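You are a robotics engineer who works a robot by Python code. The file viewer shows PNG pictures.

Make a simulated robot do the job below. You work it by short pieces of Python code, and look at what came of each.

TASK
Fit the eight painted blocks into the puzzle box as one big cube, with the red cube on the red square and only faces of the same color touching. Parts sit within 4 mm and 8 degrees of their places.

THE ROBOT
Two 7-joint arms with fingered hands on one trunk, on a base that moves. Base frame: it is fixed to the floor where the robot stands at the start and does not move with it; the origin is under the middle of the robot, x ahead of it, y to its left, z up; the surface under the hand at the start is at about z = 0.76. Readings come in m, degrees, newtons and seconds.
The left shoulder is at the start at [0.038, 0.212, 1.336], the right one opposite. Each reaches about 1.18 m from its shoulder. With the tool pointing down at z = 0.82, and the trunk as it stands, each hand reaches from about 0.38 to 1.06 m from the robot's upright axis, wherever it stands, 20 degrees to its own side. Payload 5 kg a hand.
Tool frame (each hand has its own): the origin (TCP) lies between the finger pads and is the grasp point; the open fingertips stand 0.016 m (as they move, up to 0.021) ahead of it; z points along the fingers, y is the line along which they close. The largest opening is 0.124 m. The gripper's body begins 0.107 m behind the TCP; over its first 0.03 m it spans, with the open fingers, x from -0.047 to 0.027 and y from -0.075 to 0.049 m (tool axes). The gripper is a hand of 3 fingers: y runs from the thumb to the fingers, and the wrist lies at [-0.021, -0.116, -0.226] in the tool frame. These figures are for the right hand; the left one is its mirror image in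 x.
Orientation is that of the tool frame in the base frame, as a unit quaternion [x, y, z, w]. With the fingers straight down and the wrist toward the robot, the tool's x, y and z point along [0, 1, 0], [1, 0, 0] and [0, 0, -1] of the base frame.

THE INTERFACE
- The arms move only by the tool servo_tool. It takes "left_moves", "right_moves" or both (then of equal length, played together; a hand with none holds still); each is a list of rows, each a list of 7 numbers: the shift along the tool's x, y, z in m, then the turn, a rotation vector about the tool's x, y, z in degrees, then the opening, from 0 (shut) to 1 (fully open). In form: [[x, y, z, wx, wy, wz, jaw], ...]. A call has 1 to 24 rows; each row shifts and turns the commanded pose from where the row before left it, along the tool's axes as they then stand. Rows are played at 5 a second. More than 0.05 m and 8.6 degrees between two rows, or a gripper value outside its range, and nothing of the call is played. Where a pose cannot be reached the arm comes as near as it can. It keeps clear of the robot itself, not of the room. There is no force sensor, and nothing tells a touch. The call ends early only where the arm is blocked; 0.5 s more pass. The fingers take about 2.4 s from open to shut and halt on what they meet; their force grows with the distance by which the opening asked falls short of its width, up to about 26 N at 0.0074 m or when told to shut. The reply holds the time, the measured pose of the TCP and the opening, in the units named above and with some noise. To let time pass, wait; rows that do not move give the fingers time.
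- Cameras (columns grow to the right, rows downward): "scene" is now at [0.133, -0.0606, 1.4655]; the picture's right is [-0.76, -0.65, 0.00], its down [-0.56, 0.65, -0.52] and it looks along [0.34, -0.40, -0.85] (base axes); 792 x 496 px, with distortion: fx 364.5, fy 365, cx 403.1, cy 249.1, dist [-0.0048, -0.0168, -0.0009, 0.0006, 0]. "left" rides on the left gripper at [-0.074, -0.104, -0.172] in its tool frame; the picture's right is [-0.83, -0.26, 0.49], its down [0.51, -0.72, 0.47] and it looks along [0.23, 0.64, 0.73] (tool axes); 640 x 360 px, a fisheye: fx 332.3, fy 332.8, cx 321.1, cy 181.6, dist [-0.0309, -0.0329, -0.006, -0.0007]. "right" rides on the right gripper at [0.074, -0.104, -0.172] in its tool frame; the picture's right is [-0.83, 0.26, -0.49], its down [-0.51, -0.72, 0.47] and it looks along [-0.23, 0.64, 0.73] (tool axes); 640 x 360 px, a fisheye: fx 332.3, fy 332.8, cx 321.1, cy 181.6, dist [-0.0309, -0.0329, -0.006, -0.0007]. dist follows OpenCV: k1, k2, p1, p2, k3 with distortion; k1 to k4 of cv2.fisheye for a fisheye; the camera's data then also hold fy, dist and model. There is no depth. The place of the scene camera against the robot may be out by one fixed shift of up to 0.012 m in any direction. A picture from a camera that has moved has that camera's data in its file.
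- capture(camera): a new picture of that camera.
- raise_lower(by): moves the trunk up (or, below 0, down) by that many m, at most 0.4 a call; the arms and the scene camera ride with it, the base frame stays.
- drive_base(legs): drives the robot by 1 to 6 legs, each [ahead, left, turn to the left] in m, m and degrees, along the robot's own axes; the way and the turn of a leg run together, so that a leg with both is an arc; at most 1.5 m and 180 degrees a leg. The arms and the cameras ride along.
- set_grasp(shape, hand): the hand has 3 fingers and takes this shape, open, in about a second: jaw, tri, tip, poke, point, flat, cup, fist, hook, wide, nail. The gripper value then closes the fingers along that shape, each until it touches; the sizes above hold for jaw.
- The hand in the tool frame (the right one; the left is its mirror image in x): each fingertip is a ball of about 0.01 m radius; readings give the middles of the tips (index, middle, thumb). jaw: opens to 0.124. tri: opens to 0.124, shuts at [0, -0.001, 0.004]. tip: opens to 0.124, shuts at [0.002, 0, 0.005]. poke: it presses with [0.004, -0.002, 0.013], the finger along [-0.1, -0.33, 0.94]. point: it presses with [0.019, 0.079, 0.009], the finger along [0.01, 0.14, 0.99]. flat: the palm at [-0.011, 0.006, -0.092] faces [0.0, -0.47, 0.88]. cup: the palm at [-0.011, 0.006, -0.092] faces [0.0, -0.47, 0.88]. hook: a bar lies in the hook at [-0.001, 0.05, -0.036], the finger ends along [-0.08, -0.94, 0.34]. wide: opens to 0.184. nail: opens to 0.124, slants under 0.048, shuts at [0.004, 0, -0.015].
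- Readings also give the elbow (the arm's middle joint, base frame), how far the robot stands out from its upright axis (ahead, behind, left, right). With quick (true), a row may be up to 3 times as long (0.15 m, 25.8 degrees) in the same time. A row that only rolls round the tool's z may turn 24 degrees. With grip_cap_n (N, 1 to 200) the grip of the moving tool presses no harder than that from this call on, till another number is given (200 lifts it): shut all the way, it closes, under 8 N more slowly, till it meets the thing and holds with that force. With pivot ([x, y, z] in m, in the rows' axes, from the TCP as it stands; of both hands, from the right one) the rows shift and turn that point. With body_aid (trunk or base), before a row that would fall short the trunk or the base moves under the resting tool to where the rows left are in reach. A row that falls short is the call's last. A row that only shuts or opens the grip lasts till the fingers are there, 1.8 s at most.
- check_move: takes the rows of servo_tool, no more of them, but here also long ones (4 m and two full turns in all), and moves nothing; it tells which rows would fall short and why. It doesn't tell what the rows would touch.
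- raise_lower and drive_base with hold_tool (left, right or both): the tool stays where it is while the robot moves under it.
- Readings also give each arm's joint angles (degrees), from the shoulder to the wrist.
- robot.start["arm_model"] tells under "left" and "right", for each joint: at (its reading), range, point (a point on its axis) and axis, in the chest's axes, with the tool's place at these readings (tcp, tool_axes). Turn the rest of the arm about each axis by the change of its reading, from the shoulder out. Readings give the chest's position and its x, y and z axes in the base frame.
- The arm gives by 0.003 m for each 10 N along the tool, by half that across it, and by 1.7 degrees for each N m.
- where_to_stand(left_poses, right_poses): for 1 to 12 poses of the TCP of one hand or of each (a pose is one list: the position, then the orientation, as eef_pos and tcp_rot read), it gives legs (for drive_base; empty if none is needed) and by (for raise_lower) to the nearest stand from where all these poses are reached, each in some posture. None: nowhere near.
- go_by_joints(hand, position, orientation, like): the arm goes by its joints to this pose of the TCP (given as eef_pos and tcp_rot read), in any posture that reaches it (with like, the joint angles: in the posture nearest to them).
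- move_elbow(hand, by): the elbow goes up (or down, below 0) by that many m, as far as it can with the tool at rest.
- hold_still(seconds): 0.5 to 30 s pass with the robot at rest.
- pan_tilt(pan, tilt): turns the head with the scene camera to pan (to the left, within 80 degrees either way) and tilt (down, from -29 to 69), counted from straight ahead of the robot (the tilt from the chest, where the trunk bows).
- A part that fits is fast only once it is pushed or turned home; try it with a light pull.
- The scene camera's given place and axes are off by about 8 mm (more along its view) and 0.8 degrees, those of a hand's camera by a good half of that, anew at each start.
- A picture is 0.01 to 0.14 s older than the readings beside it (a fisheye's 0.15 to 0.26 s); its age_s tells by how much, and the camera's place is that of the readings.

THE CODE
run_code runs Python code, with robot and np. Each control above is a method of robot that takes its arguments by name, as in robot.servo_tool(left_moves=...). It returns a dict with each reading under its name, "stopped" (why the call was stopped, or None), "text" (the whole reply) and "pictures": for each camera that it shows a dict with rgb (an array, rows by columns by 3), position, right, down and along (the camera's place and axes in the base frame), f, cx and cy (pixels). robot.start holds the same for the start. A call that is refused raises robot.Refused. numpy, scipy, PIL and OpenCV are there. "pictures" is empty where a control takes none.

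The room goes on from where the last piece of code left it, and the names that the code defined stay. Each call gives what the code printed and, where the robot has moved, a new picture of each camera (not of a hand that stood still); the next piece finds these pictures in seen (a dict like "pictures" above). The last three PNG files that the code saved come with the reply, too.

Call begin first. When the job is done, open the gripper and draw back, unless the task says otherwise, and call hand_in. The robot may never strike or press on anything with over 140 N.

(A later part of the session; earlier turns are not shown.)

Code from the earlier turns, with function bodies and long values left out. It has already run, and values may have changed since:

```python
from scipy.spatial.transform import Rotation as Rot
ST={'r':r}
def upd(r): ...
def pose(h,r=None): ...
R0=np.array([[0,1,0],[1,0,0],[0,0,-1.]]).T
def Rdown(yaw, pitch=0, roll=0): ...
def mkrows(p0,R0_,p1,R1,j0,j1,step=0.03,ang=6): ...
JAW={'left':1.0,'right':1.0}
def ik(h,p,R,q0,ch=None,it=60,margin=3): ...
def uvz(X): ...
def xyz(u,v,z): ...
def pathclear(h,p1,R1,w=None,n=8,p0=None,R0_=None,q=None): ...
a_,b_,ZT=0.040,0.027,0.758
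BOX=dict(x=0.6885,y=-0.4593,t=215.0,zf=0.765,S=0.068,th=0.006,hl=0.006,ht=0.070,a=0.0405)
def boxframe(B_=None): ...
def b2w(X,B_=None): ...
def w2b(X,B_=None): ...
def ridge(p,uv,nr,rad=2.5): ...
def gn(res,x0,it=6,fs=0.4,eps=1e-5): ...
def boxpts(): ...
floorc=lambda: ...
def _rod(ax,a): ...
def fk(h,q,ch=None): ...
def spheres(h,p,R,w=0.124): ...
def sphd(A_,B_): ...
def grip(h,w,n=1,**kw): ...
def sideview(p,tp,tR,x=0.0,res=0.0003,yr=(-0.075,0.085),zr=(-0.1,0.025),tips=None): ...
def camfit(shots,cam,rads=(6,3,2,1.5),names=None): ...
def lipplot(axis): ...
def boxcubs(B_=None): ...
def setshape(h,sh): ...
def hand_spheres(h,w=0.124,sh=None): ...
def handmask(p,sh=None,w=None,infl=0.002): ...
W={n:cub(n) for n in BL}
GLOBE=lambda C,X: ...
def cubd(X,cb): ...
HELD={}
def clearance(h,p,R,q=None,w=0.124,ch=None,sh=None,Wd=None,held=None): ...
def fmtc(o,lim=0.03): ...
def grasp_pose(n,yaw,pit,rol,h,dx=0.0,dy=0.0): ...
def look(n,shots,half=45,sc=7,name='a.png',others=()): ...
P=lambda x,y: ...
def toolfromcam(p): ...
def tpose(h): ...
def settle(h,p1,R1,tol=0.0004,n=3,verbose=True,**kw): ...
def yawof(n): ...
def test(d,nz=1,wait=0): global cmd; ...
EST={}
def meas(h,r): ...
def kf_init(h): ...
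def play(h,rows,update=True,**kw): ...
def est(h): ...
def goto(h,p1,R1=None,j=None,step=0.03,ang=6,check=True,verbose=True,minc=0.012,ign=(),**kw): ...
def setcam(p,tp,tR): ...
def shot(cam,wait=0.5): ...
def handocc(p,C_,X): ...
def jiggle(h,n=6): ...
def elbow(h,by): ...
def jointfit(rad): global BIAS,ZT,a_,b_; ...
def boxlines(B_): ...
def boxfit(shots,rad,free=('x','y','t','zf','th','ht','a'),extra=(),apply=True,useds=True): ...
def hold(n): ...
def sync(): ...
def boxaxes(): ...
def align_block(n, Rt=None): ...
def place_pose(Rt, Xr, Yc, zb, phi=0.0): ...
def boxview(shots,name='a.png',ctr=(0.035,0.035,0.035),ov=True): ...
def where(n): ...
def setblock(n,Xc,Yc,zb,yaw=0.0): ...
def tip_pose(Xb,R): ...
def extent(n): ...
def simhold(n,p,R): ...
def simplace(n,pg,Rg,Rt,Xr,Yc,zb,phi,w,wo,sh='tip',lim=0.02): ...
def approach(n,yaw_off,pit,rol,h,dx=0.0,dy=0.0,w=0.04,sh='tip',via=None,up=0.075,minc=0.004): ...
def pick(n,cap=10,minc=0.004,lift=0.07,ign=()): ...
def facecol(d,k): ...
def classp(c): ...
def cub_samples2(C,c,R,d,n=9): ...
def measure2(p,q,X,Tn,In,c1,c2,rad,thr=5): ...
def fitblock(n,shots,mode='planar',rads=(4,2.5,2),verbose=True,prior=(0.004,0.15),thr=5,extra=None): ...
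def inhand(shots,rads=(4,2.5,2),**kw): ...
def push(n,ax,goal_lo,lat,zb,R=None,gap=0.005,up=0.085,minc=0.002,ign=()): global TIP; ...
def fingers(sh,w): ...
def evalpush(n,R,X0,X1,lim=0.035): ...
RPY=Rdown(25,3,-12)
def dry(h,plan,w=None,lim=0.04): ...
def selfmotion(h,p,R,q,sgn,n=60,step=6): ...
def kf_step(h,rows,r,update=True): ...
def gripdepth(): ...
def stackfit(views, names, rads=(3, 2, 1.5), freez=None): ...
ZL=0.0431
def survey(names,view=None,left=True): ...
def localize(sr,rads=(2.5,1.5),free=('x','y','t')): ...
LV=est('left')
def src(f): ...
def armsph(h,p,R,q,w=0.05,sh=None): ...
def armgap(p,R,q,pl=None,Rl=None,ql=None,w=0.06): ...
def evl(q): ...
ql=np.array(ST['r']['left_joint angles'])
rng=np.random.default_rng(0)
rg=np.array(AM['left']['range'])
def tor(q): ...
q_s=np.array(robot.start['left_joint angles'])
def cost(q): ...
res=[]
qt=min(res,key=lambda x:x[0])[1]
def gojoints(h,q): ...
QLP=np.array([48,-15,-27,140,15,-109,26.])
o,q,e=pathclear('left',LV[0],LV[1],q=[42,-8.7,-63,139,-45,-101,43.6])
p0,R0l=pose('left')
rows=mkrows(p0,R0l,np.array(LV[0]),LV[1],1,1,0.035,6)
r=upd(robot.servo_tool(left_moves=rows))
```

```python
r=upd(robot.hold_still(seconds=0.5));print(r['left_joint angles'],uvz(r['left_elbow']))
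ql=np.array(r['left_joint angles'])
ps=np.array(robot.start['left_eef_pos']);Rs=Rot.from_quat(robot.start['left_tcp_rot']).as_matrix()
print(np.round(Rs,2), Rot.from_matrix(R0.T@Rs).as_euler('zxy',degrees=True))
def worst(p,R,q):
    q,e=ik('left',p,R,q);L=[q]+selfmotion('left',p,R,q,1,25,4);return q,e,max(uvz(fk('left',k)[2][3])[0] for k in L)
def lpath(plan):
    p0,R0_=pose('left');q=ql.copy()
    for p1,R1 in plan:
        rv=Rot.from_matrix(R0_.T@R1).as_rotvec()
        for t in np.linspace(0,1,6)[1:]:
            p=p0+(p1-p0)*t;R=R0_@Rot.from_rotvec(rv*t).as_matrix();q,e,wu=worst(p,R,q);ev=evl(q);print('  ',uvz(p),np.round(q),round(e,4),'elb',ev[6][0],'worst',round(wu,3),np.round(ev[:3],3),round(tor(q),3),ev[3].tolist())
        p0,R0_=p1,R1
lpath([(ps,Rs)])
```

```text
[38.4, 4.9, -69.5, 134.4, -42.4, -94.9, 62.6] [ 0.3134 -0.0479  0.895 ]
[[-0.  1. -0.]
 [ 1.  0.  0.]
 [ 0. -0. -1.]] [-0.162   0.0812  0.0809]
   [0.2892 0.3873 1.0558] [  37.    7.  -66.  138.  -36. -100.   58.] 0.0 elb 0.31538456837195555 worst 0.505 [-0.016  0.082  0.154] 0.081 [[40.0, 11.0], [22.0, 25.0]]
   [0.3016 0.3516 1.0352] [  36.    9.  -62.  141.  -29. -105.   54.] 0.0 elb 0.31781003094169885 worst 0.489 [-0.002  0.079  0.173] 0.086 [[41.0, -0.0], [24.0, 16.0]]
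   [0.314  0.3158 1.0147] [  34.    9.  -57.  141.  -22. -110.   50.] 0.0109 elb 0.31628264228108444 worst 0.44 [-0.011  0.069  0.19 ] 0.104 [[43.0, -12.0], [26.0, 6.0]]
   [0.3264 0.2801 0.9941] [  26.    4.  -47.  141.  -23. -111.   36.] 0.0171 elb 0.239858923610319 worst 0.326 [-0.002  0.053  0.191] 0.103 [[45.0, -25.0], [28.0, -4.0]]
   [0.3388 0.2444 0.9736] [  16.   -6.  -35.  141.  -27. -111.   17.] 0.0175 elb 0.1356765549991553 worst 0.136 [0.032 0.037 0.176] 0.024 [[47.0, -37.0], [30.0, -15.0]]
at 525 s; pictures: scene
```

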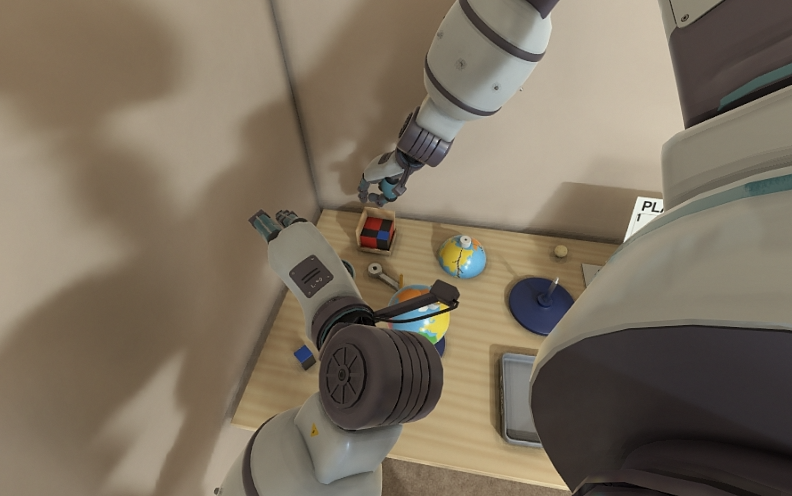

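```python
def fkn(h,q):
    p,R,pts,_=fk(h,q);U_,_,Vt=np.linalg.svd(R);return p,U_@Vt
def jpath(qs):
    q0=ql.copy();out=[]
    for q1 in qs:
        q1=np.array(q1,float);n=int(np.ceil(np.abs(q1-q0).max()/6))
        for t in np.linspace(0,1,n+1)[1:]:
            q=q0+(q1-q0)*t;p,R=fkn('left',q);L=[q]+selfmotion('left',p,R,q,1,25,3);wu=max(uvz(fk('left',k)[2][3])[0] for k in L);ev=evl(q)
            print('  ',uvz(p),np.round(q),'elb %.3f worst %.3f'%(ev[6][0],wu),np.round(ev[:3],3),round(tor(q),3),ev[3].tolist());out.append((p,R))
        q0=q1
    return out
PP=jpath([[32,3,-62,138,-35,-112,45],[18,11,-40,141,-10,-112,22]])
```

```text
[0.2838 0.3977 1.054 ] [  36.    4.  -67.  136.  -40. -101.   57.] elb 0.298 worst 0.453 [-0.012  0.099  0.144] 0.083 [[41.0, 12.0], [22.0, 26.0]]
   [0.2865 0.3694 1.0329] [  34.    4.  -64.  137.  -37. -106.   51.] elb 0.283 worst 0.381 [-0.024  0.102  0.151] 0.082 [[42.0, -0.0], [25.0, 16.0]]
   [0.2848 0.3391 1.0133] [  32.    3.  -62.  138.  -35. -112.   45.] elb 0.267 worst 0.294 [-0.03   0.101  0.165] 0.082 [[42.0, -13.0], [25.0, 6.0]]
   [0.2961 0.3172 0.9876] [  29.    5.  -58.  139.  -30. -112.   40.] elb 0.259 worst 0.299 [-0.02   0.089  0.175] 0.097 [[42.0, -23.0], [25.0, -2.0]]
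   [0.3055 0.2931 0.9636] [  26.    6.  -53.  139.  -25. -112.   36.] elb 0.251 worst 0.303 [-0.019  0.08   0.161] 0.099 [[41.0, -32.0], [25.0, -10.0]]
   [0.3132 0.2671 0.9415] [  24.    8.  -49.  140.  -20. -112.   31.] elb 0.242 worst 0.307 [-0.003  0.073  0.14 ] 0.101 [[40.0, -39.0], [23.0, -18.0]]
   [0.3194 0.2395 0.9215] [  21.    9.  -44.  140.  -15. -112.   27.] elb 0.234 worst 0.504 [0.021 0.068 0.129] 0.103 [[38.0, -46.0], [21.0, -25.0]]
   [0.3243 0.2107 0.9037] [  18.   11.  -40.  141.  -10. -112.   22.] elb 0.225 worst 0.497 [0.044 0.065 0.121] 0.103 [[35.0, -50.0], [18.0, -31.0]]
at 525 s; pictures: none, as the robot has not moved
```

```python
def lstep(p1,R1,lim=0.345):
    p0,R0l=est('left');rows=mkrows(p0,R0l,np.array(p1),R1,JAW['left'],JAW['left'],0.04,8)
    c=robot.check_move(left_moves=rows)
    if 'every row is in reach' not in c['text']: print('CHECK',c['text']);return False
    r=play('left',rows);e=uvz(r['left_elbow']);print(uvz(r['left_eef_pos']),r['left_joint angles'],'elbow',e)
    if e[0]>lim:
        r=upd(robot.move_elbow(hand='left',by=-0.04));print('lowered',uvz(r['left_elbow']));return False
    return True
for p,R in PP:
    if not lstep(p,R): break
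print(evl(np.array(ST['r']['left_joint angles']))[:4])
```

```text
[0.2825 0.3984 1.0525] [36.9, 4.7, -67.3, 135.6, -39.1, -100.9, 57.6] elbow [ 0.3048 -0.0539  0.8888]
[0.2871 0.3683 1.0325] [36.0, 4.7, -65.6, 136.8, -36.0, -107.5, 53.0] elbow [ 0.2977 -0.0552  0.8868]
[0.2851 0.3389 1.0126] [35.1, 4.8, -63.8, 137.9, -32.0, -113.9, 48.4] elbow [ 0.2951 -0.0627  0.8855]
[0.2983 0.317  0.9855] [33.9, 7.5, -60.5, 138.5, -25.8, -114.6, 45.8] elbow [ 0.3008 -0.0848  0.8838]
[0.3052 0.2912 0.9641] [32.1, 10.1, -57.3, 139.3, -20.2, -114.9, 42.9] elbow [ 0.305  -0.112   0.8828]
[0.3146 0.2681 0.9408] [30.4, 13.2, -54.2, 139.6, -13.9, -114.5, 40.6] elbow [ 0.3094 -0.1423  0.8802]
[0.3183 0.2391 0.9196] [28.6, 16.6, -51.4, 140.3, -7.8, -113.9, 38.8] elbow [ 0.3131 -0.1729  0.8841]
[0.3245 0.2107 0.9042] [26.6, 19.8, -47.6, 140.9, -0.9, -113.0, 36.0] elbow [ 0.3182 -0.2052  0.8864]
(np.float64(0.04353250368037627), np.float64(0.0635387371555974), np.float64(0.12095505969813314), array([[ 35., -50.],
       [ 19., -31.]]))
at 531 s; pictures: scene, left
```

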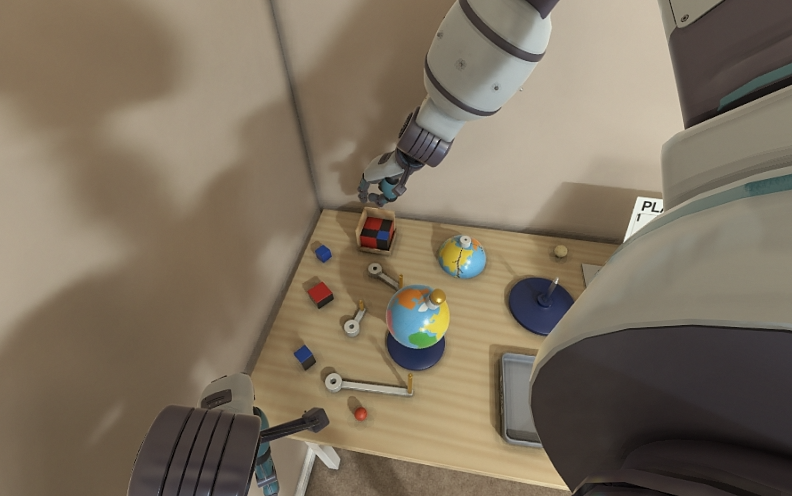

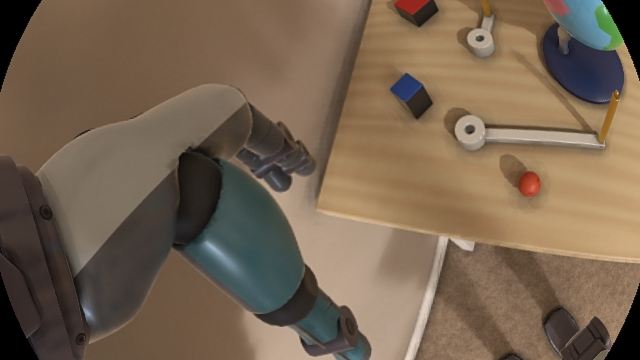

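```python
print('before',np.round((meas('right',ST['r'])[0]-EST['right']['p'])*1e3,1))
kf_init('right');jiggle('right',8)
print(dict(BOX))
sh=survey(['R','Pa','Pb','Q2'],left=False);print(dict(BOX))
setshape('right','tip');grip('right',0.056,2)
qr=np.array(ST['r']['right_joint angles'])
pg,Rg=grasp_pose('F',yawof('F')+90,0,0,ZT+0.018)
v1=(xyz(.27,.68,.91),Rdown(12,0,-4))
dry('right',[v1,(pg+[0,0,0.1],Rg),(pg,Rg)],w=0.056)
for X0,Y0 in((0.003,0.032),(0.003,0.029),(0.003,0.026)):
    print(X0,Y0);simplace('F',pg,Rg,Rdown(-55.9),X0+0.0412,Y0+0.0206,ZL,0,0.0412,0.049)
```

```text
before [-0.1  1.3 -2.6]
{'x': np.float64(0.6893202305032325), 'y': np.float64(-0.4600313507869445), 't': np.float64(214.14437573395244), 'zf': 0.7676, 'S': 0.0706, 'th': 0.0064985296488157505, 'hl': 0.008, 'ht': 0.07056248571992732, 'a': 0.042225081246043815}
 box d(mm,deg) {'x': np.float64(0.28), 'y': np.float64(-0.71), 't': np.float64(-0.06)} med 0.17 [0.16 0.24 3.35] [0 0 1 1]
 box d(mm,deg) {'x': 0.11, 'y': -0.12, 't': -0.19} med 0.17 [0.16 0.25 3.49] [0 0 1 1]
  R centre [20.8 21.3 22.5] X [ 0.  41.6] Y [ 0.5 42.1] Z [ 1.9 43.1] yaw -0.6 tilt 0.0
  Pa centre [55.2 21.  22.5] X [41.5 69. ] Y [ 0.2 41.7] Z [ 1.9 43.1] yaw -0.8 tilt 0.0
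  Pb centre [20.4 55.4 22.5] X [-0.3 41.1] Y [41.8 69. ] Z [ 1.9 43.1] yaw -0.5 tilt 0.0
  Q2 centre [55.6 56.2 22.5] X [42.1 69.2] Y [42.6 69.8] Z [ 1.9 43.1] yaw 0.4 tilt 0.0
{'x': 0.6897096569837299, 'y': -0.4608629583036038, 't': 213.8904757786639, 'zf': 0.7676, 'S': 0.0706, 'th': 0.0064985296488157505, 'hl': 0.008, 'ht': 0.07056248571992732, 'a': 0.042225081246043815}
   [0.27 0.68 0.91] [-34. 128.   6. 116.  13. -22. 105.] 0.0002 {'boxF': 35.4}
   [0.3576 0.5412 0.8815] [-50. 140.  25. 123.  24. -48. 123.] 0.0 {}
   [0.3576 0.5412 0.7815] [-63. 143.  26. 115.  15. -49. 130.] 0.0002 {'F': 7.2, 'table': 8.7}
every row is in reach
0.003 0.032
    place [-54. 137.  22. 107.  48. -58. 141.] 0.0 {'R': -0.0, 'Q2': -0.0, 'Pa': -0.0, 'Pb': -0.0, 'boxF': 2.1, 'boxL': 3.0} | open {'boxF': 0.6, 'R': 8.4, 'boxL': 11.8}
0.003 0.029
    place [-54. 137.  22. 107.  48. -57. 141.] 0.0 {'boxF': -0.2, 'R': -0.0, 'Q2': -0.0, 'Pa': -0.0, 'Pb': -0.0, 'boxL': 3.0} | open {'boxF': -1.9, 'R': 8.4, 'boxL': 11.8}
0.003 0.026
    place [-54. 137.  22. 107.  48. -57. 141.] 0.0 {'boxF': -2.4, 'R': -0.0, 'Q2': -0.0, 'Pa': -0.0, 'Pb': -0.0, 'boxL': 3.0} | open {'boxF': -4.5, 'R': 8.4, 'boxL': 11.8}
at 542 s; pictures: scene, right, a.png
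```

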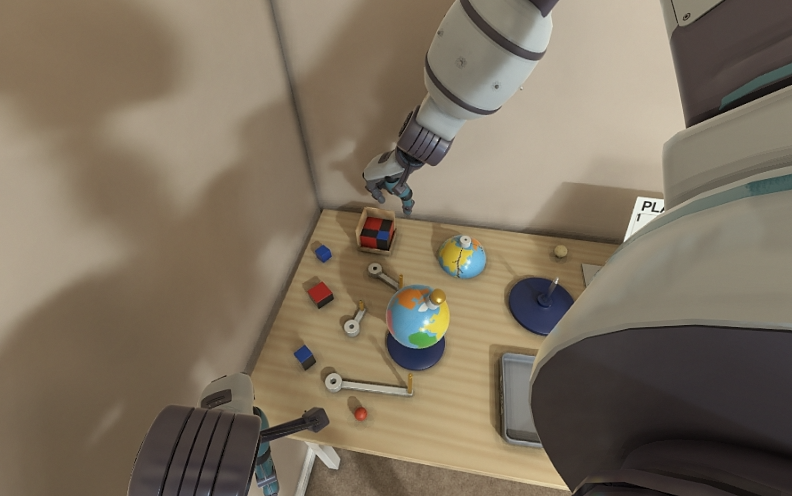

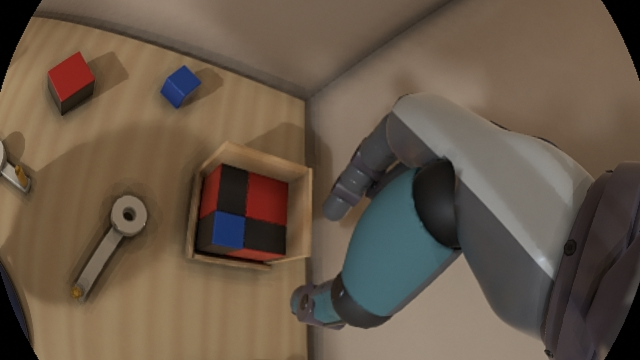

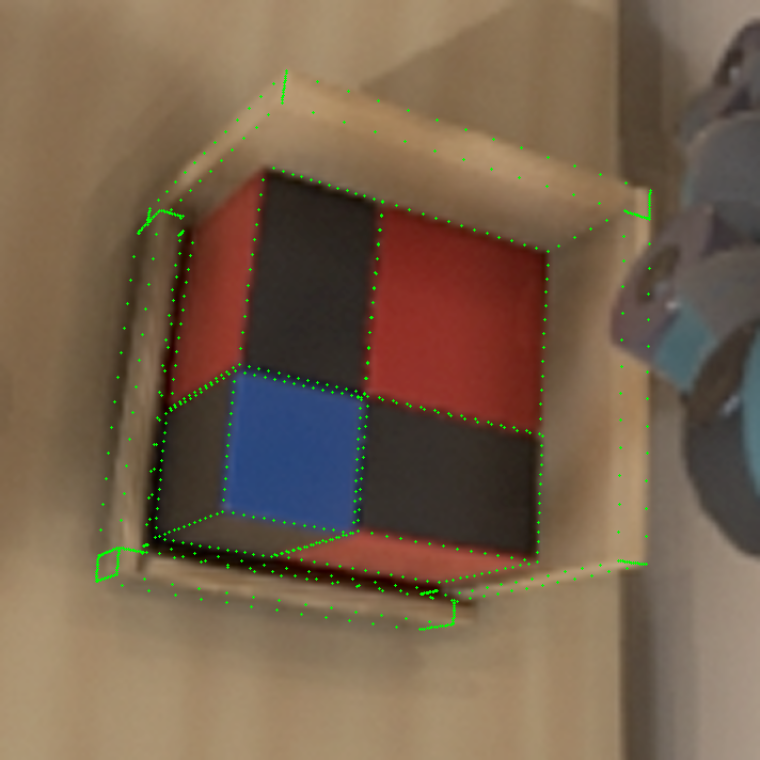

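```python
sr=approach('F',90,0,0,ZT+0.018,w=0.058,via=[v1],up=0.1)
print(uvz(ST['r']['left_elbow']),uvz(ST['r']['right_elbow']))
```

```text
right uvz [0.3579 0.5409 0.8816] est-err [0.  0.4 0.1] innov [0.1 0.8 0.1] w 0.0574 q [-52, 138, 27, 123, 25, -49, 120] {}
right uvz [0.3571 0.5411 0.817 ] est-err [-0.5 -0.3  0.5] innov [-1.1 -0.6  1.1] w 0.0574 q [-61, 138, 29, 118, 19, -50, 123] {}
 fit F n [74] med 0.13 shift mm [-0.1  0.3  0. ] rot [ 0.   0.  -0.4] sd [0.09 0.06 0.18]
[ 0.3184 -0.2004  0.8868] [0.0355 0.6565 1.3867]
at 549 s; pictures: scene, right, a.png
```

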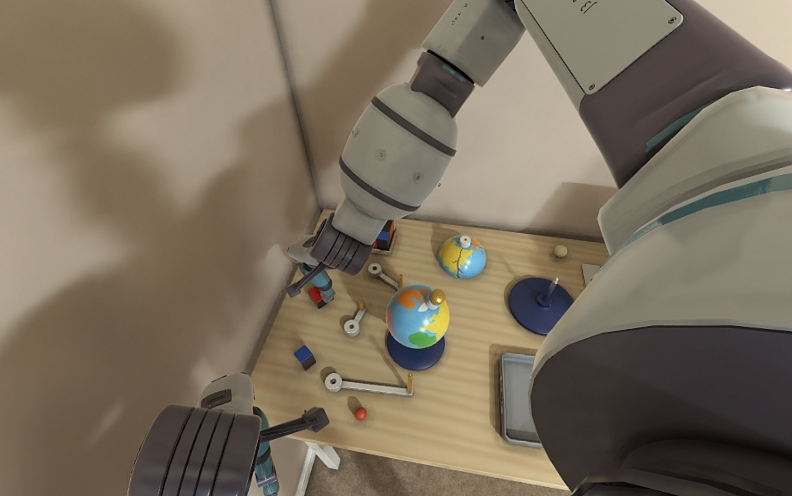

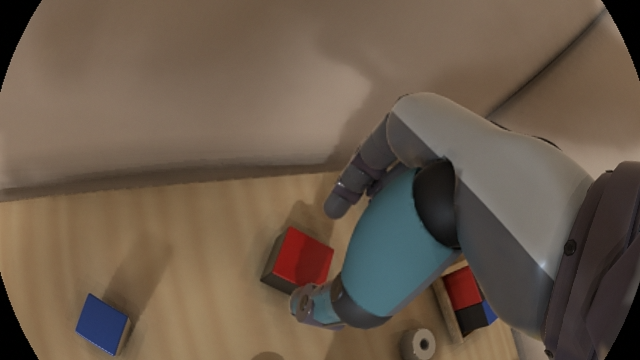

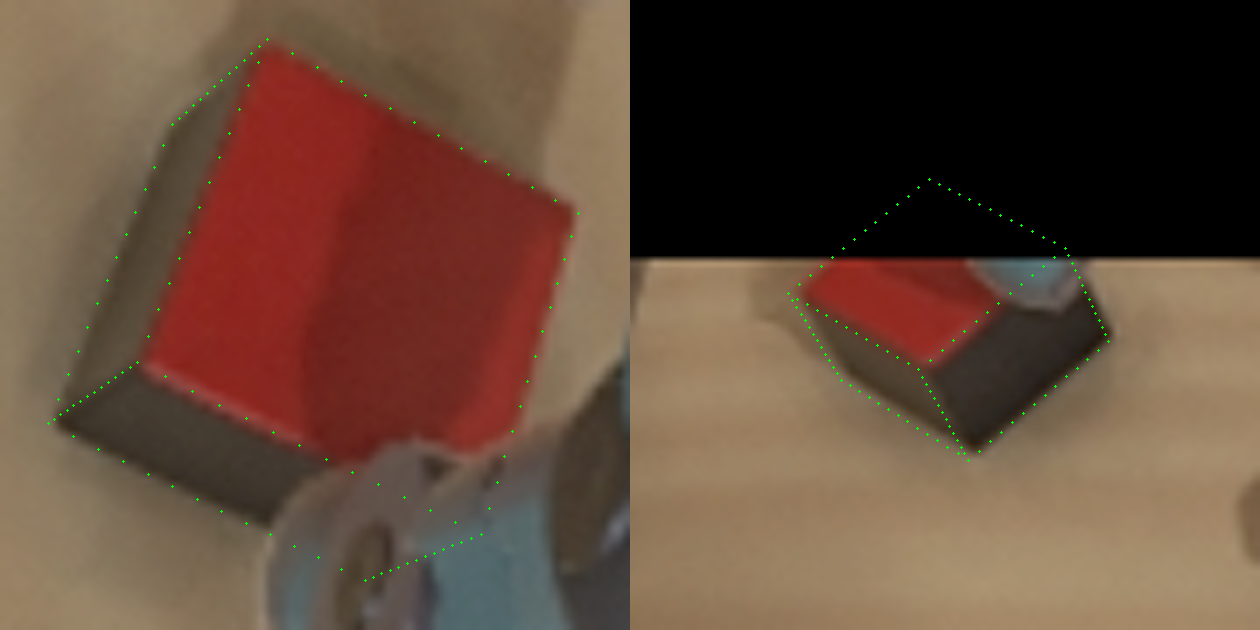

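```python
sr=pick('F',cap=10,lift=0.09);gripdepth()
```

```text
right uvz [0.3578 0.541  0.7815] est-err [ 0.1 -0.  -0. ] innov [ 0.5 -0.1 -0.2] w 0.0574 q [-65, 140, 30, 115, 16, -50, 125] {'F': 7.8, 'table': 8.6}
width 0.0371 [[0.0007, 0.0279, 0.0054], [-0.0126, -0.0041, -0.0662], [-0.0003, -0.0302, 0.0035]]
right uvz [0.3574 0.5409 0.8718] est-err [-0.2 -0.2  0.3] innov [-0.6 -0.5  1. ] w 0.0368 q [-53, 138, 28, 122, 25, -50, 120] {}
 fit F n [52] med 0.13 shift mm [0.3 0.4 0.5] rot [-0.4 -0.7 -0.1] sd [0.36 0.22 0.65 0.25 0.38 0.19]
  in tool [0.5 0.2 8. ] up vec (deg) U,V [-0.3 -0.7] off pinch middle mm -0.0
  index, thumb centre under top (mm) [11.3  8.5]
at 557 s; pictures: scene, right, a.png
```

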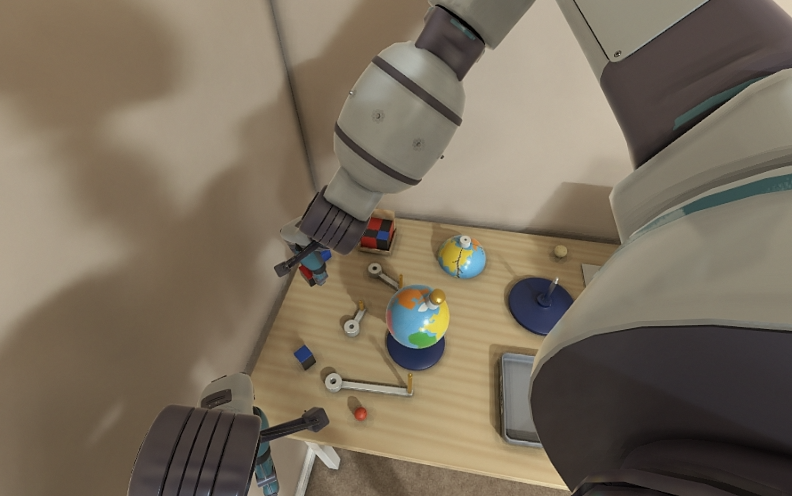

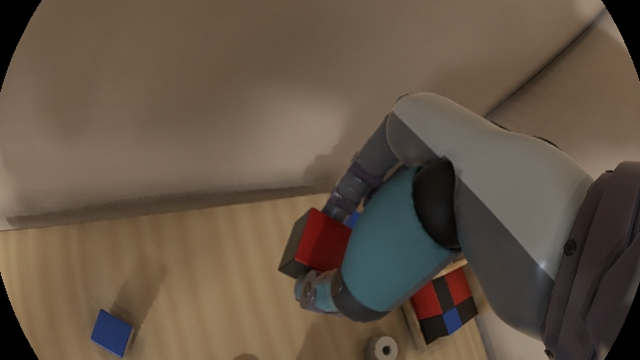

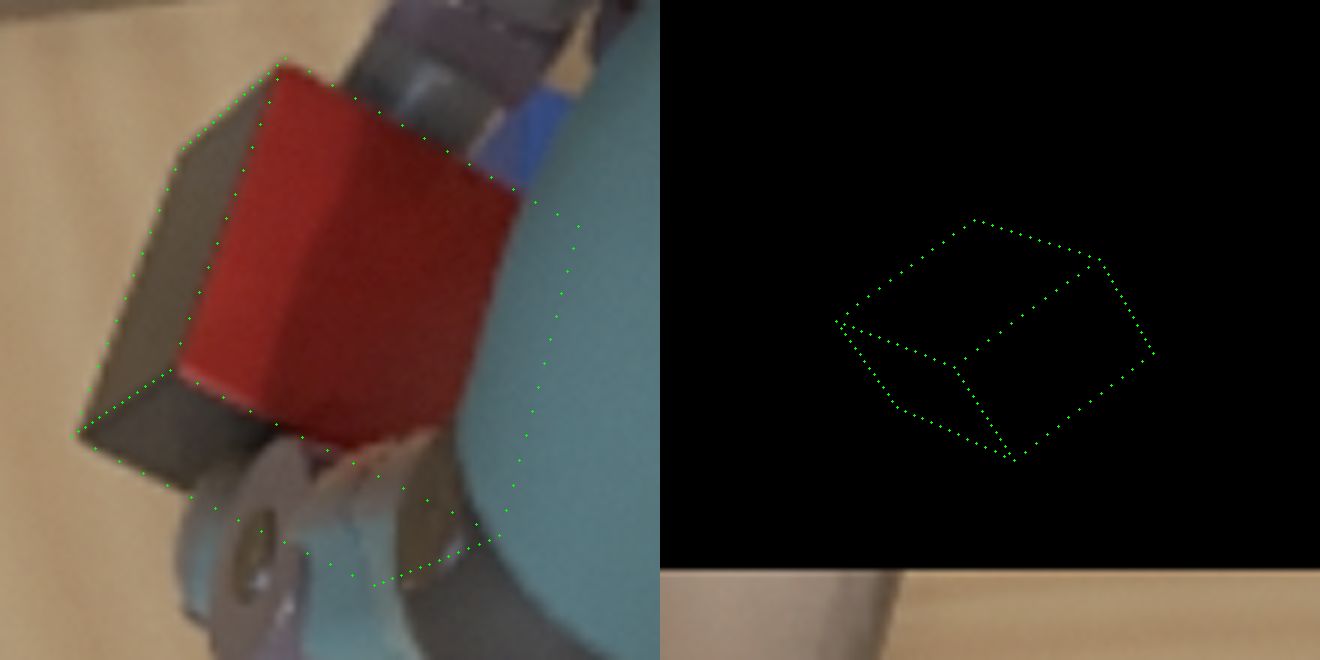

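```python
RtF=Rdown(-55.9)
ph,Rh=place_pose(RtF,0.004+0.0412,0.036+0.0206,0.088)
print(uvz(ph))
goto('right',xyz(.31,.63,.89),Rdown(-30),step=0.02,ang=4)
goto('right',ph,Rh,step=0.02,ang=4,minc=0.008);jiggle('right',6)
sr=shot('right');inhand([sr]);localize(sr);sync();where('F');boxview([sr,shot('scene',0)])
print(uvz(ST['r']['right_elbow']))
```

```text
[0.2766 0.716  0.877 ]
right uvz [0.3106 0.6305 0.8903] est-err [ 0.8 -0.1  0.3] innov [ 1.6 -0.2  0.7] w 0.0368 q [-50, 132, 27, 120, 36, -57, 126] {}
right uvz [0.2763 0.7157 0.8766] est-err [-0.4  0.1 -0.4] innov [-0.8  0.2 -0.7] w 0.0368 q [-52, 130, 28, 111, 49, -63, 134] {'boxL': 17.6}
 fit F n [51] med 0.14 shift mm [-0.   0.4  0.6] rot [0.8 0.2 0. ] sd [0.1  0.47 0.72 0.37 0.31 0.19]
  in tool [ 0.7 -0.1  7.4] up vec (deg) U,V [-0.4  0.6] off pinch middle mm -0.3
 box d(mm,deg) {'x': 0.96, 'y': 1.66, 't': 0.5} med 0.29 [0.2  0.3  4.38] [0 0 1 1]
 box d(mm,deg) {'x': 0.4, 'y': -0.42, 't': -0.02} med 0.18 [0.17 0.27 3.13] [0 0 1 1]
  F centre [ 25.6  57.1 102.5] X [ 4.8 46.3] Y [36.3 77.9] Z [ 88.7 116.4] yaw -0.2 tilt 0.7
[-0.0414  0.6618  1.4258]
at 563 s; pictures: scene, right, a.png
```

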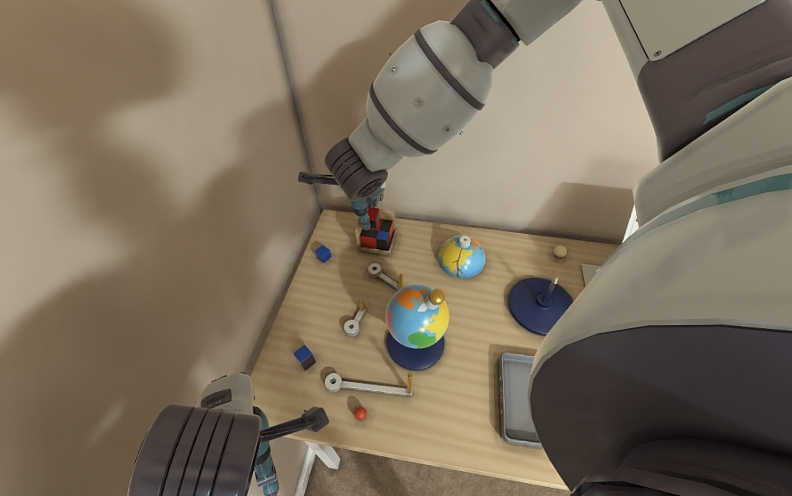

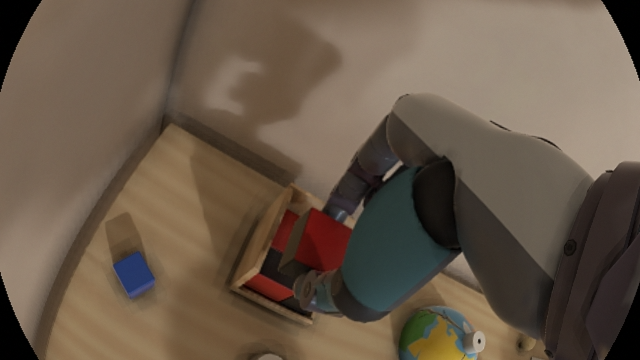

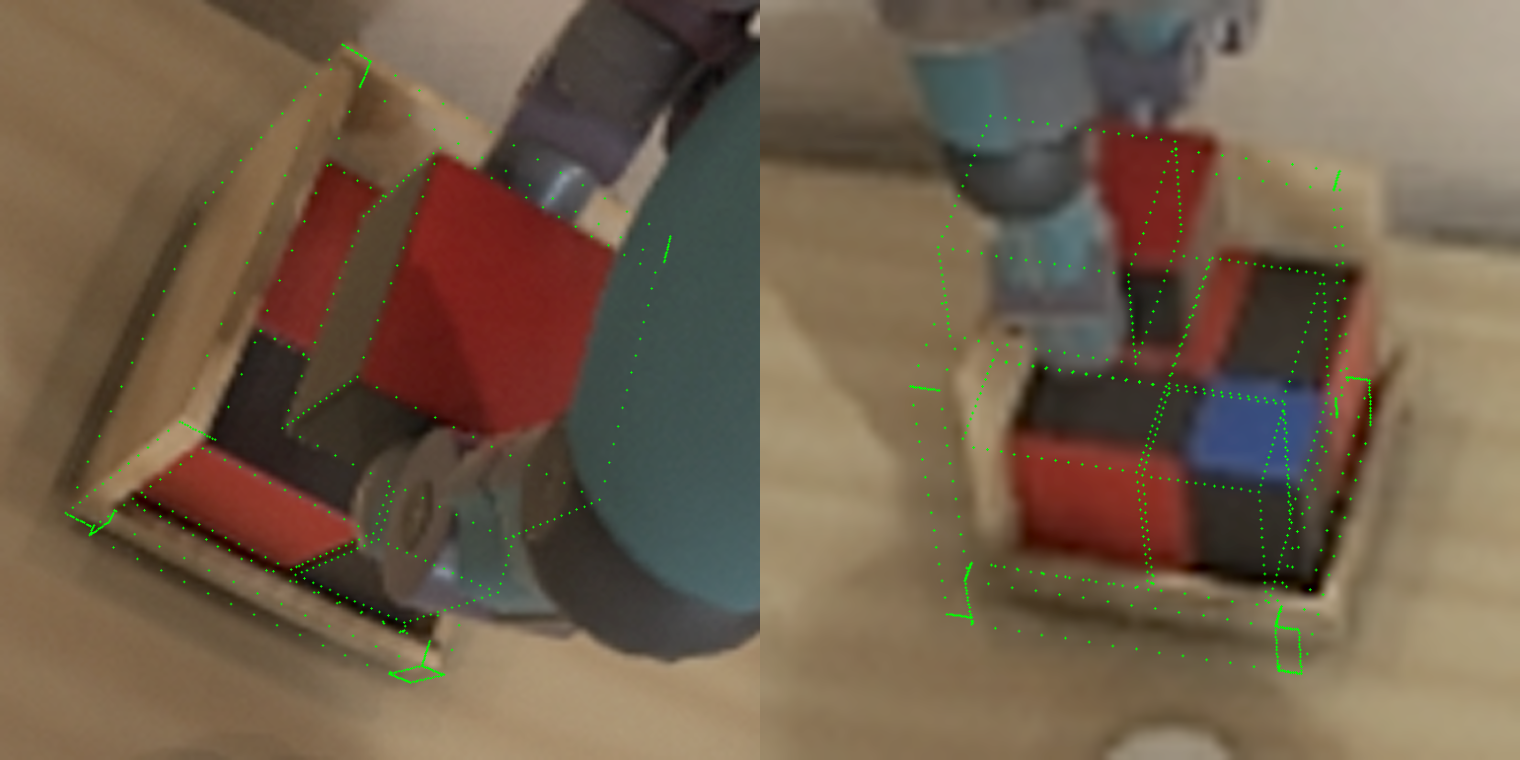

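```python
n,c,Rh_=HELD['right'];c=c.copy();c[2]=0.0079;HELD['right']=(n,c,Rh_)
p1,R1=place_pose(RtF,0.004+0.0412,0.0365+0.0206,ZL+0.006)
goto('right',p1,R1,step=0.006,minc=0.002);jiggle('right',4)
sr=shot('right');localize(sr);sync();where('F');boxview([sr,shot('scene',0)],ov=True)
```

```text
right uvz [0.278  0.7156 0.838 ] est-err [ 0.2  0.1 -0. ] innov [ 0.7  0.5 -0.2] w 0.0379 q [-57, 132, 29, 108, 47, -62, 137] {'boxL': 3.9, 'R': 6.0, 'Pa': 6.0, 'Pb': 6.0, 'Q2': 6.0, 'boxF': 10.2}
 box d(mm,deg) {'x': -0.02, 'y': -0.01, 't': -0.1} med 0.45 [2.26 3.3  3.48] [0 0 1]
 box d(mm,deg) {'x': -0.4, 'y': -0.27, 't': -0.35} med 0.65 [2.26 3.31 4.35] [0 0 1]
  F centre [24.6 57.2 62.2] X [ 3.9 45.3] Y [36.5 77.9] Z [48.7 75.7] yaw 0.3 tilt 0.0
at 567 s; pictures: scene, right, a.png
```

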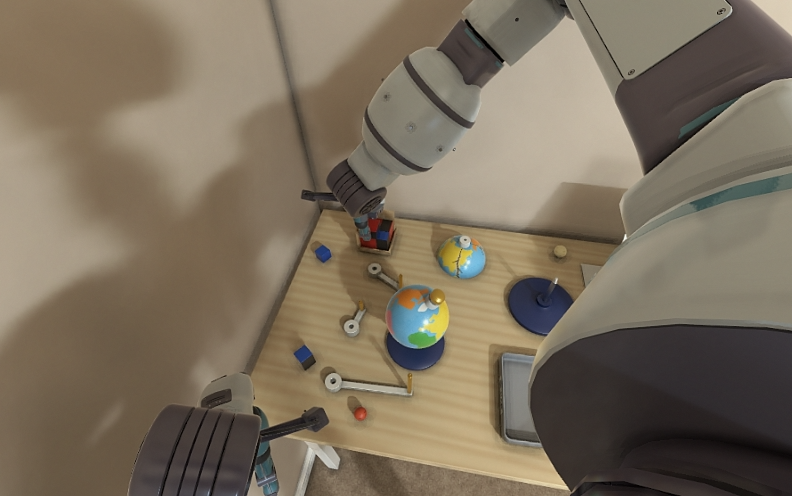

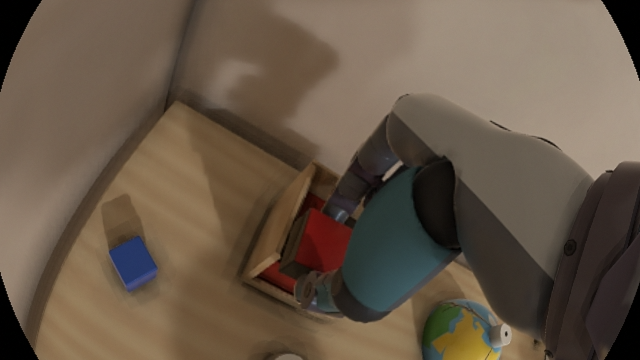

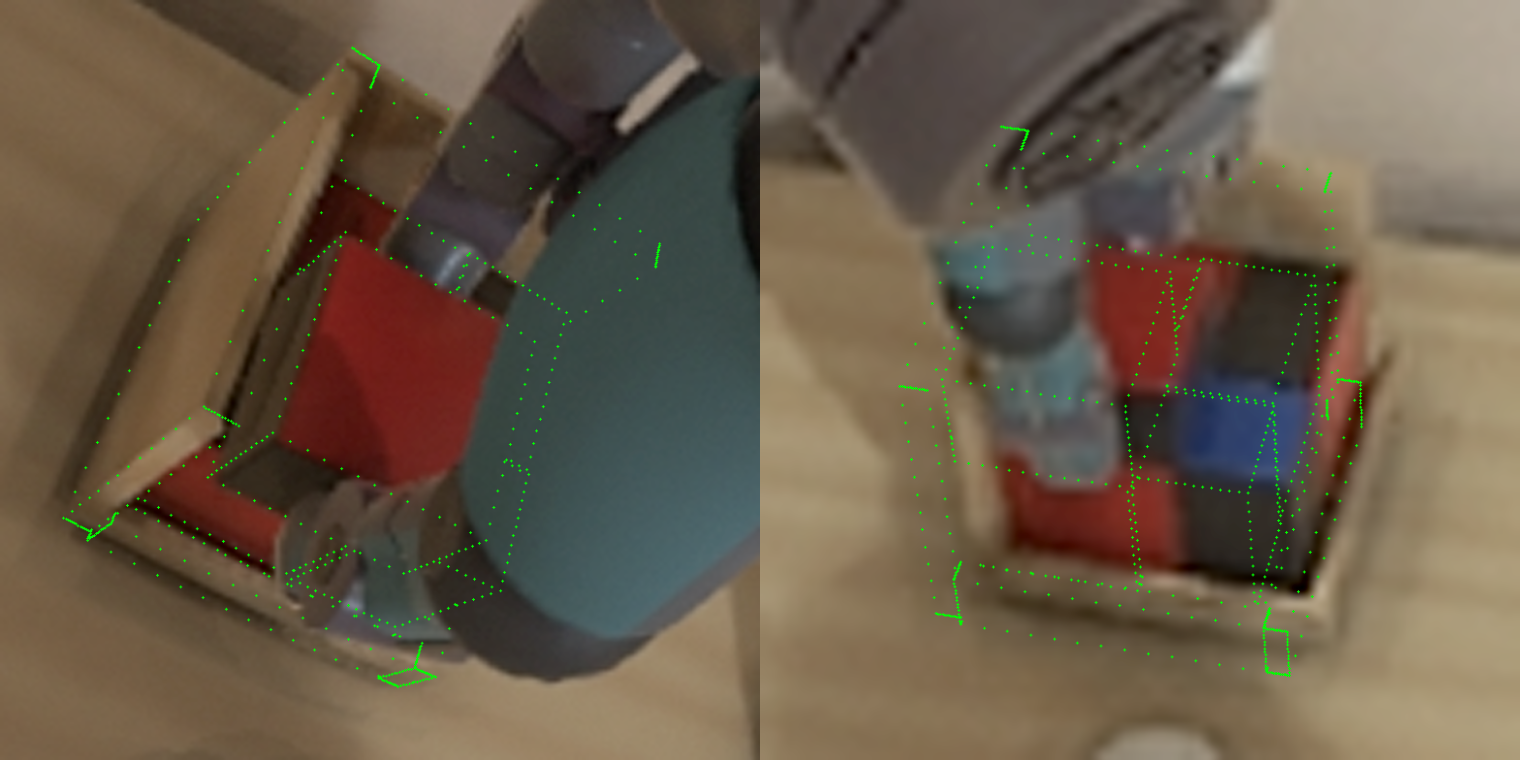

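```python
def release(n,w,up=0.05,ign=(),shift=None):
    sync();p,R=est('right');grip('right',w,3);HELD.pop('right')
    print('  opened',ST['r']['right_width'])
    goto('right',p+[0,0,0.018]+(0 if shift is None else shift),R,step=0.004,minc=-0.001,ign=(n,*ign),verbose=False)
    goto('right',p+[0,0,up]+(0 if shift is None else shift),R,step=0.012,minc=-0.001,ign=(n,*ign),verbose=False)
p,R=est('right');sync();dz=extent('F')[0][2]-ZL;print(dz)
goto('right',p-[0,0,dz],R,step=0.002,minc=0.002,ign=('R','Pa','Pb','Q2'))
release('F',0.047,0.06)
c=w2b(W['F'][0]);setblock('F',c[0],c[1],ZL)
goto('right',xyz(.25,.72,.90),Rdown(-15,0,-5),step=0.02,ang=4,verbose=False)
sh=survey(['F'],left=False)
```

```text
0.005642396183183324
right uvz [0.2777 0.7154 0.8321] est-err [-0.  -0.1 -0. ] innov [-0.3 -0.9 -0.2] w 0.037 q [-58, 132, 29, 108, 46, -62, 137] {'R': -0.0, 'Pa': -0.0, 'Pb': -0.0, 'Q2': 0.0, 'boxL': 4.0, 'boxF': 7.7}
  opened 0.0461
 box d(mm,deg) {'x': -0.71, 'y': -0.65, 't': -0.29} med 0.15 [0.15 0.22 3.58] [0 0 1 1]
 box d(mm,deg) {'x': -0.05, 'y': -0.1, 't': -0.13} med 0.16 [0.15 0.21 3.26] [0 0 1 1]
  F centre [24.9 57.9 56.6] X [ 4.2 45.6] Y [37.2 78.6] Z [43.1 70. ] yaw 0.3 tilt 0.0
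at 580 s; pictures: scene, right, a.png
```

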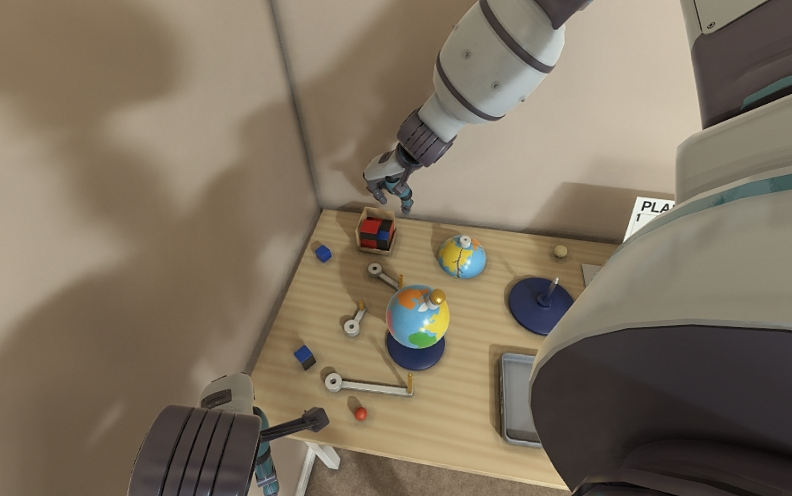

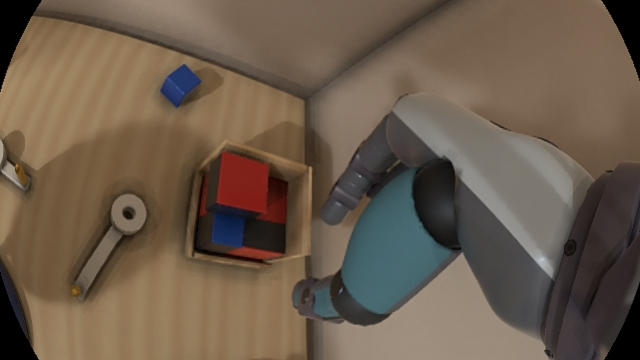

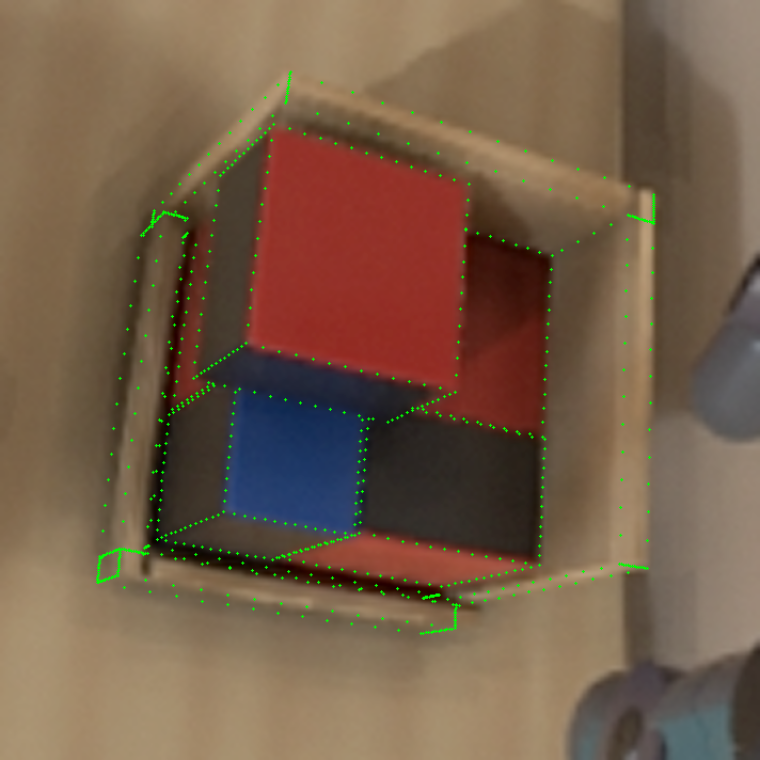

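```python
def topoint():
    setshape('right','point');JAW['right']=1.0
    play('right',[[0,0,0,0,0,0,JAW['right']]]*10);print(ST['r']['right_fingertips'],ST['r']['right_width'])
topoint();TIP=np.array(ST['r']['right_fingertips'][0]);qr=np.array(ST['r']['right_joint angles'])
for R_ in(RPY,Rdown(25,3,-18),Rdown(10,5,-12)):
    print('Y',evalpush('F',R_,[0.026,0.093,0.058],[0.026,0.0505,0.058]))
    print('X',evalpush('F',R_,[0.060,0.021,0.058],[0.0505,0.021,0.058]))
```

```text
[[0.0196, 0.0776, 0.0005], [-0.0137, -0.0092, -0.0692], [0.0232, 0.0372, -0.0323]] 0.119
Y ([-42.0, 117.0, 8.0, 110.0, 11.0, -17.0, 79.0], np.float64(0.0), [{'Pb': 19.4, 'boxL': 21.1, 'Q2': 23.1}, {'Pb': 6.7, 'R': 8.7, 'Q2': 13.3, 'Pa': 14.6, 'boxL': 16.8}], 'lead Y', array([8.1, 7. , 5.2]), 'X', array([7.2, 5.1, 1.2]))
X ([-39.0, 115.0, 5.0, 107.0, 10.0, -13.0, 78.0], np.float64(0.0), [{'Pa': 6.7, 'boxF': 11.5, 'R': 15.3, 'Q2': 17.8, 'Pb': 23.4}, {'Pa': 6.7, 'R': 9.1, 'boxF': 11.5, 'Q2': 17.8, 'Pb': 19.0}], 'lead Y', array([8.1, 7. , 5.2]), 'X', array([7.2, 5.1, 1.2]))
Y ([-42.0, 117.0, 9.0, 113.0, 7.0, -25.0, 79.0], np.float64(0.0), [{'Pb': 19.5, 'boxL': 21.2, 'Q2': 23.2}, {'Pb': 6.7, 'R': 8.8, 'Q2': 13.4, 'Pa': 14.7, 'boxL': 16.8}], 'lead Y', array([  7.3,   5.3,   2.3, -10. ]), 'X', array([  7.3,   5.4,   1.7, -31.4]))
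X ([-39.0, 115.0, 6.0, 110.0, 7.0, -21.0, 77.0], np.float64(0.0), [{'Pa': 6.7, 'boxF': 11.6, 'R': 15.3, 'Q2': 17.7, 'Pb': 23.3}, {'Pa': 6.7, 'R': 9.1, 'boxF': 11.6, 'Q2': 17.8, 'Pb': 18.9}], 'lead Y', array([  7.3,   5.3,   2.3, -10. ]), 'X', array([  7.3,   5.4,   1.7, -31.4]))
Y ([-43.0, 120.0, 10.0, 114.0, 19.0, -31.0, 87.0], np.float64(0.0002), [{'Pb': 19.5, 'boxL': 21.2, 'Q2': 23.1}, {'Pb': 6.7, 'R': 8.7, 'Q2': 13.3, 'Pa': 14.6, 'boxL': 16.8}], 'lead Y', array([7.7, 6.2, 3.6]), 'X', array([7.9, 6.5, 3.7]))
X ([-40.0, 118.0, 6.0, 112.0, 19.0, -27.0, 85.0], np.float64(0.0), [{'Pa': 6.7, 'boxF': 11.5, 'R': 15.3, 'Q2': 17.8, 'Pb': 23.4}, {'Pa': 6.7, 'R': 9.1, 'boxF': 11.5, 'Q2': 17.8, 'Pb': 19.0}], 'lead Y', array([7.7, 6.2, 3.6]), 'X', array([7.9, 6.5, 3.7]))
at 584 s; pictures: scene, right
```

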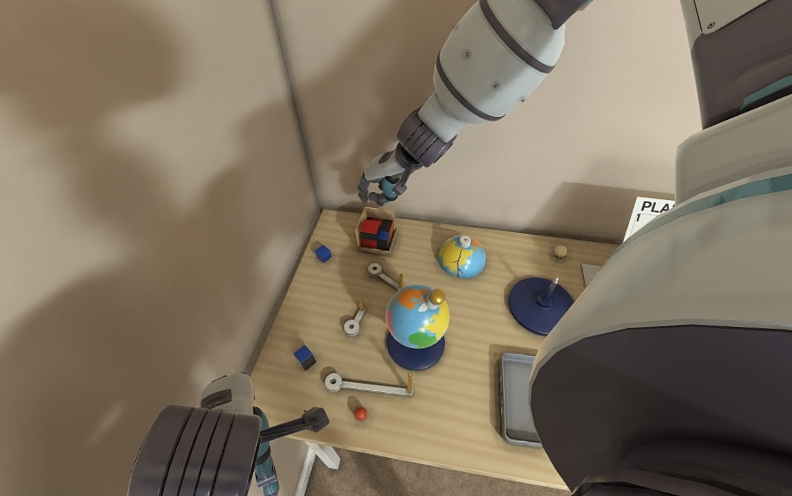

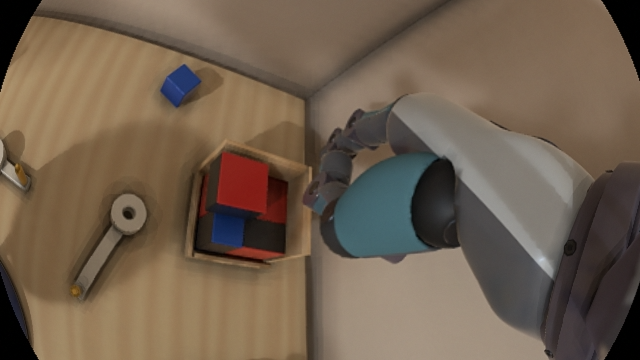

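```python
s_=push('F','Y',0.002,0.026,0.0575,R=RPY,gap=0.005,up=0.10)
sh=survey(['F'],left=False);boxview([s_,sh[0]])
```

```text
right uvz [0.1964 0.7247 0.8336] est-err [-0.6  0.  -0.1] innov [-1.3  0.5 -0.5] w 0.119 q [-42, 117, 9, 110, 11, -18, 79] {'F': -20.9, 'Pb': 6.0, 'R': 9.5, 'Q2': 12.5, 'Pa': 15.0, 'boxL': 17.3}
  tip [0.0196 0.0776 0.0005] [0.0196 0.0776 0.0005] [0.0196, 0.0776, 0.0005]
 box d(mm,deg) {'x': 0.17, 'y': 0.08, 't': -0.06} med 0.13 [0.15 0.24 3.26] [0 0 1 1]
 box d(mm,deg) {'x': -0.0, 'y': -0.04, 't': -0.04} med 0.14 [0.15 0.24 3.25] [0 0 1 1]
  F centre [26.8 23.6 56.6] X [ 4.9 48.6] Y [ 1.7 45.4] Z [43.1 70. ] yaw -3.6 tilt 0.0
at 601 s; pictures: scene, a.png
```

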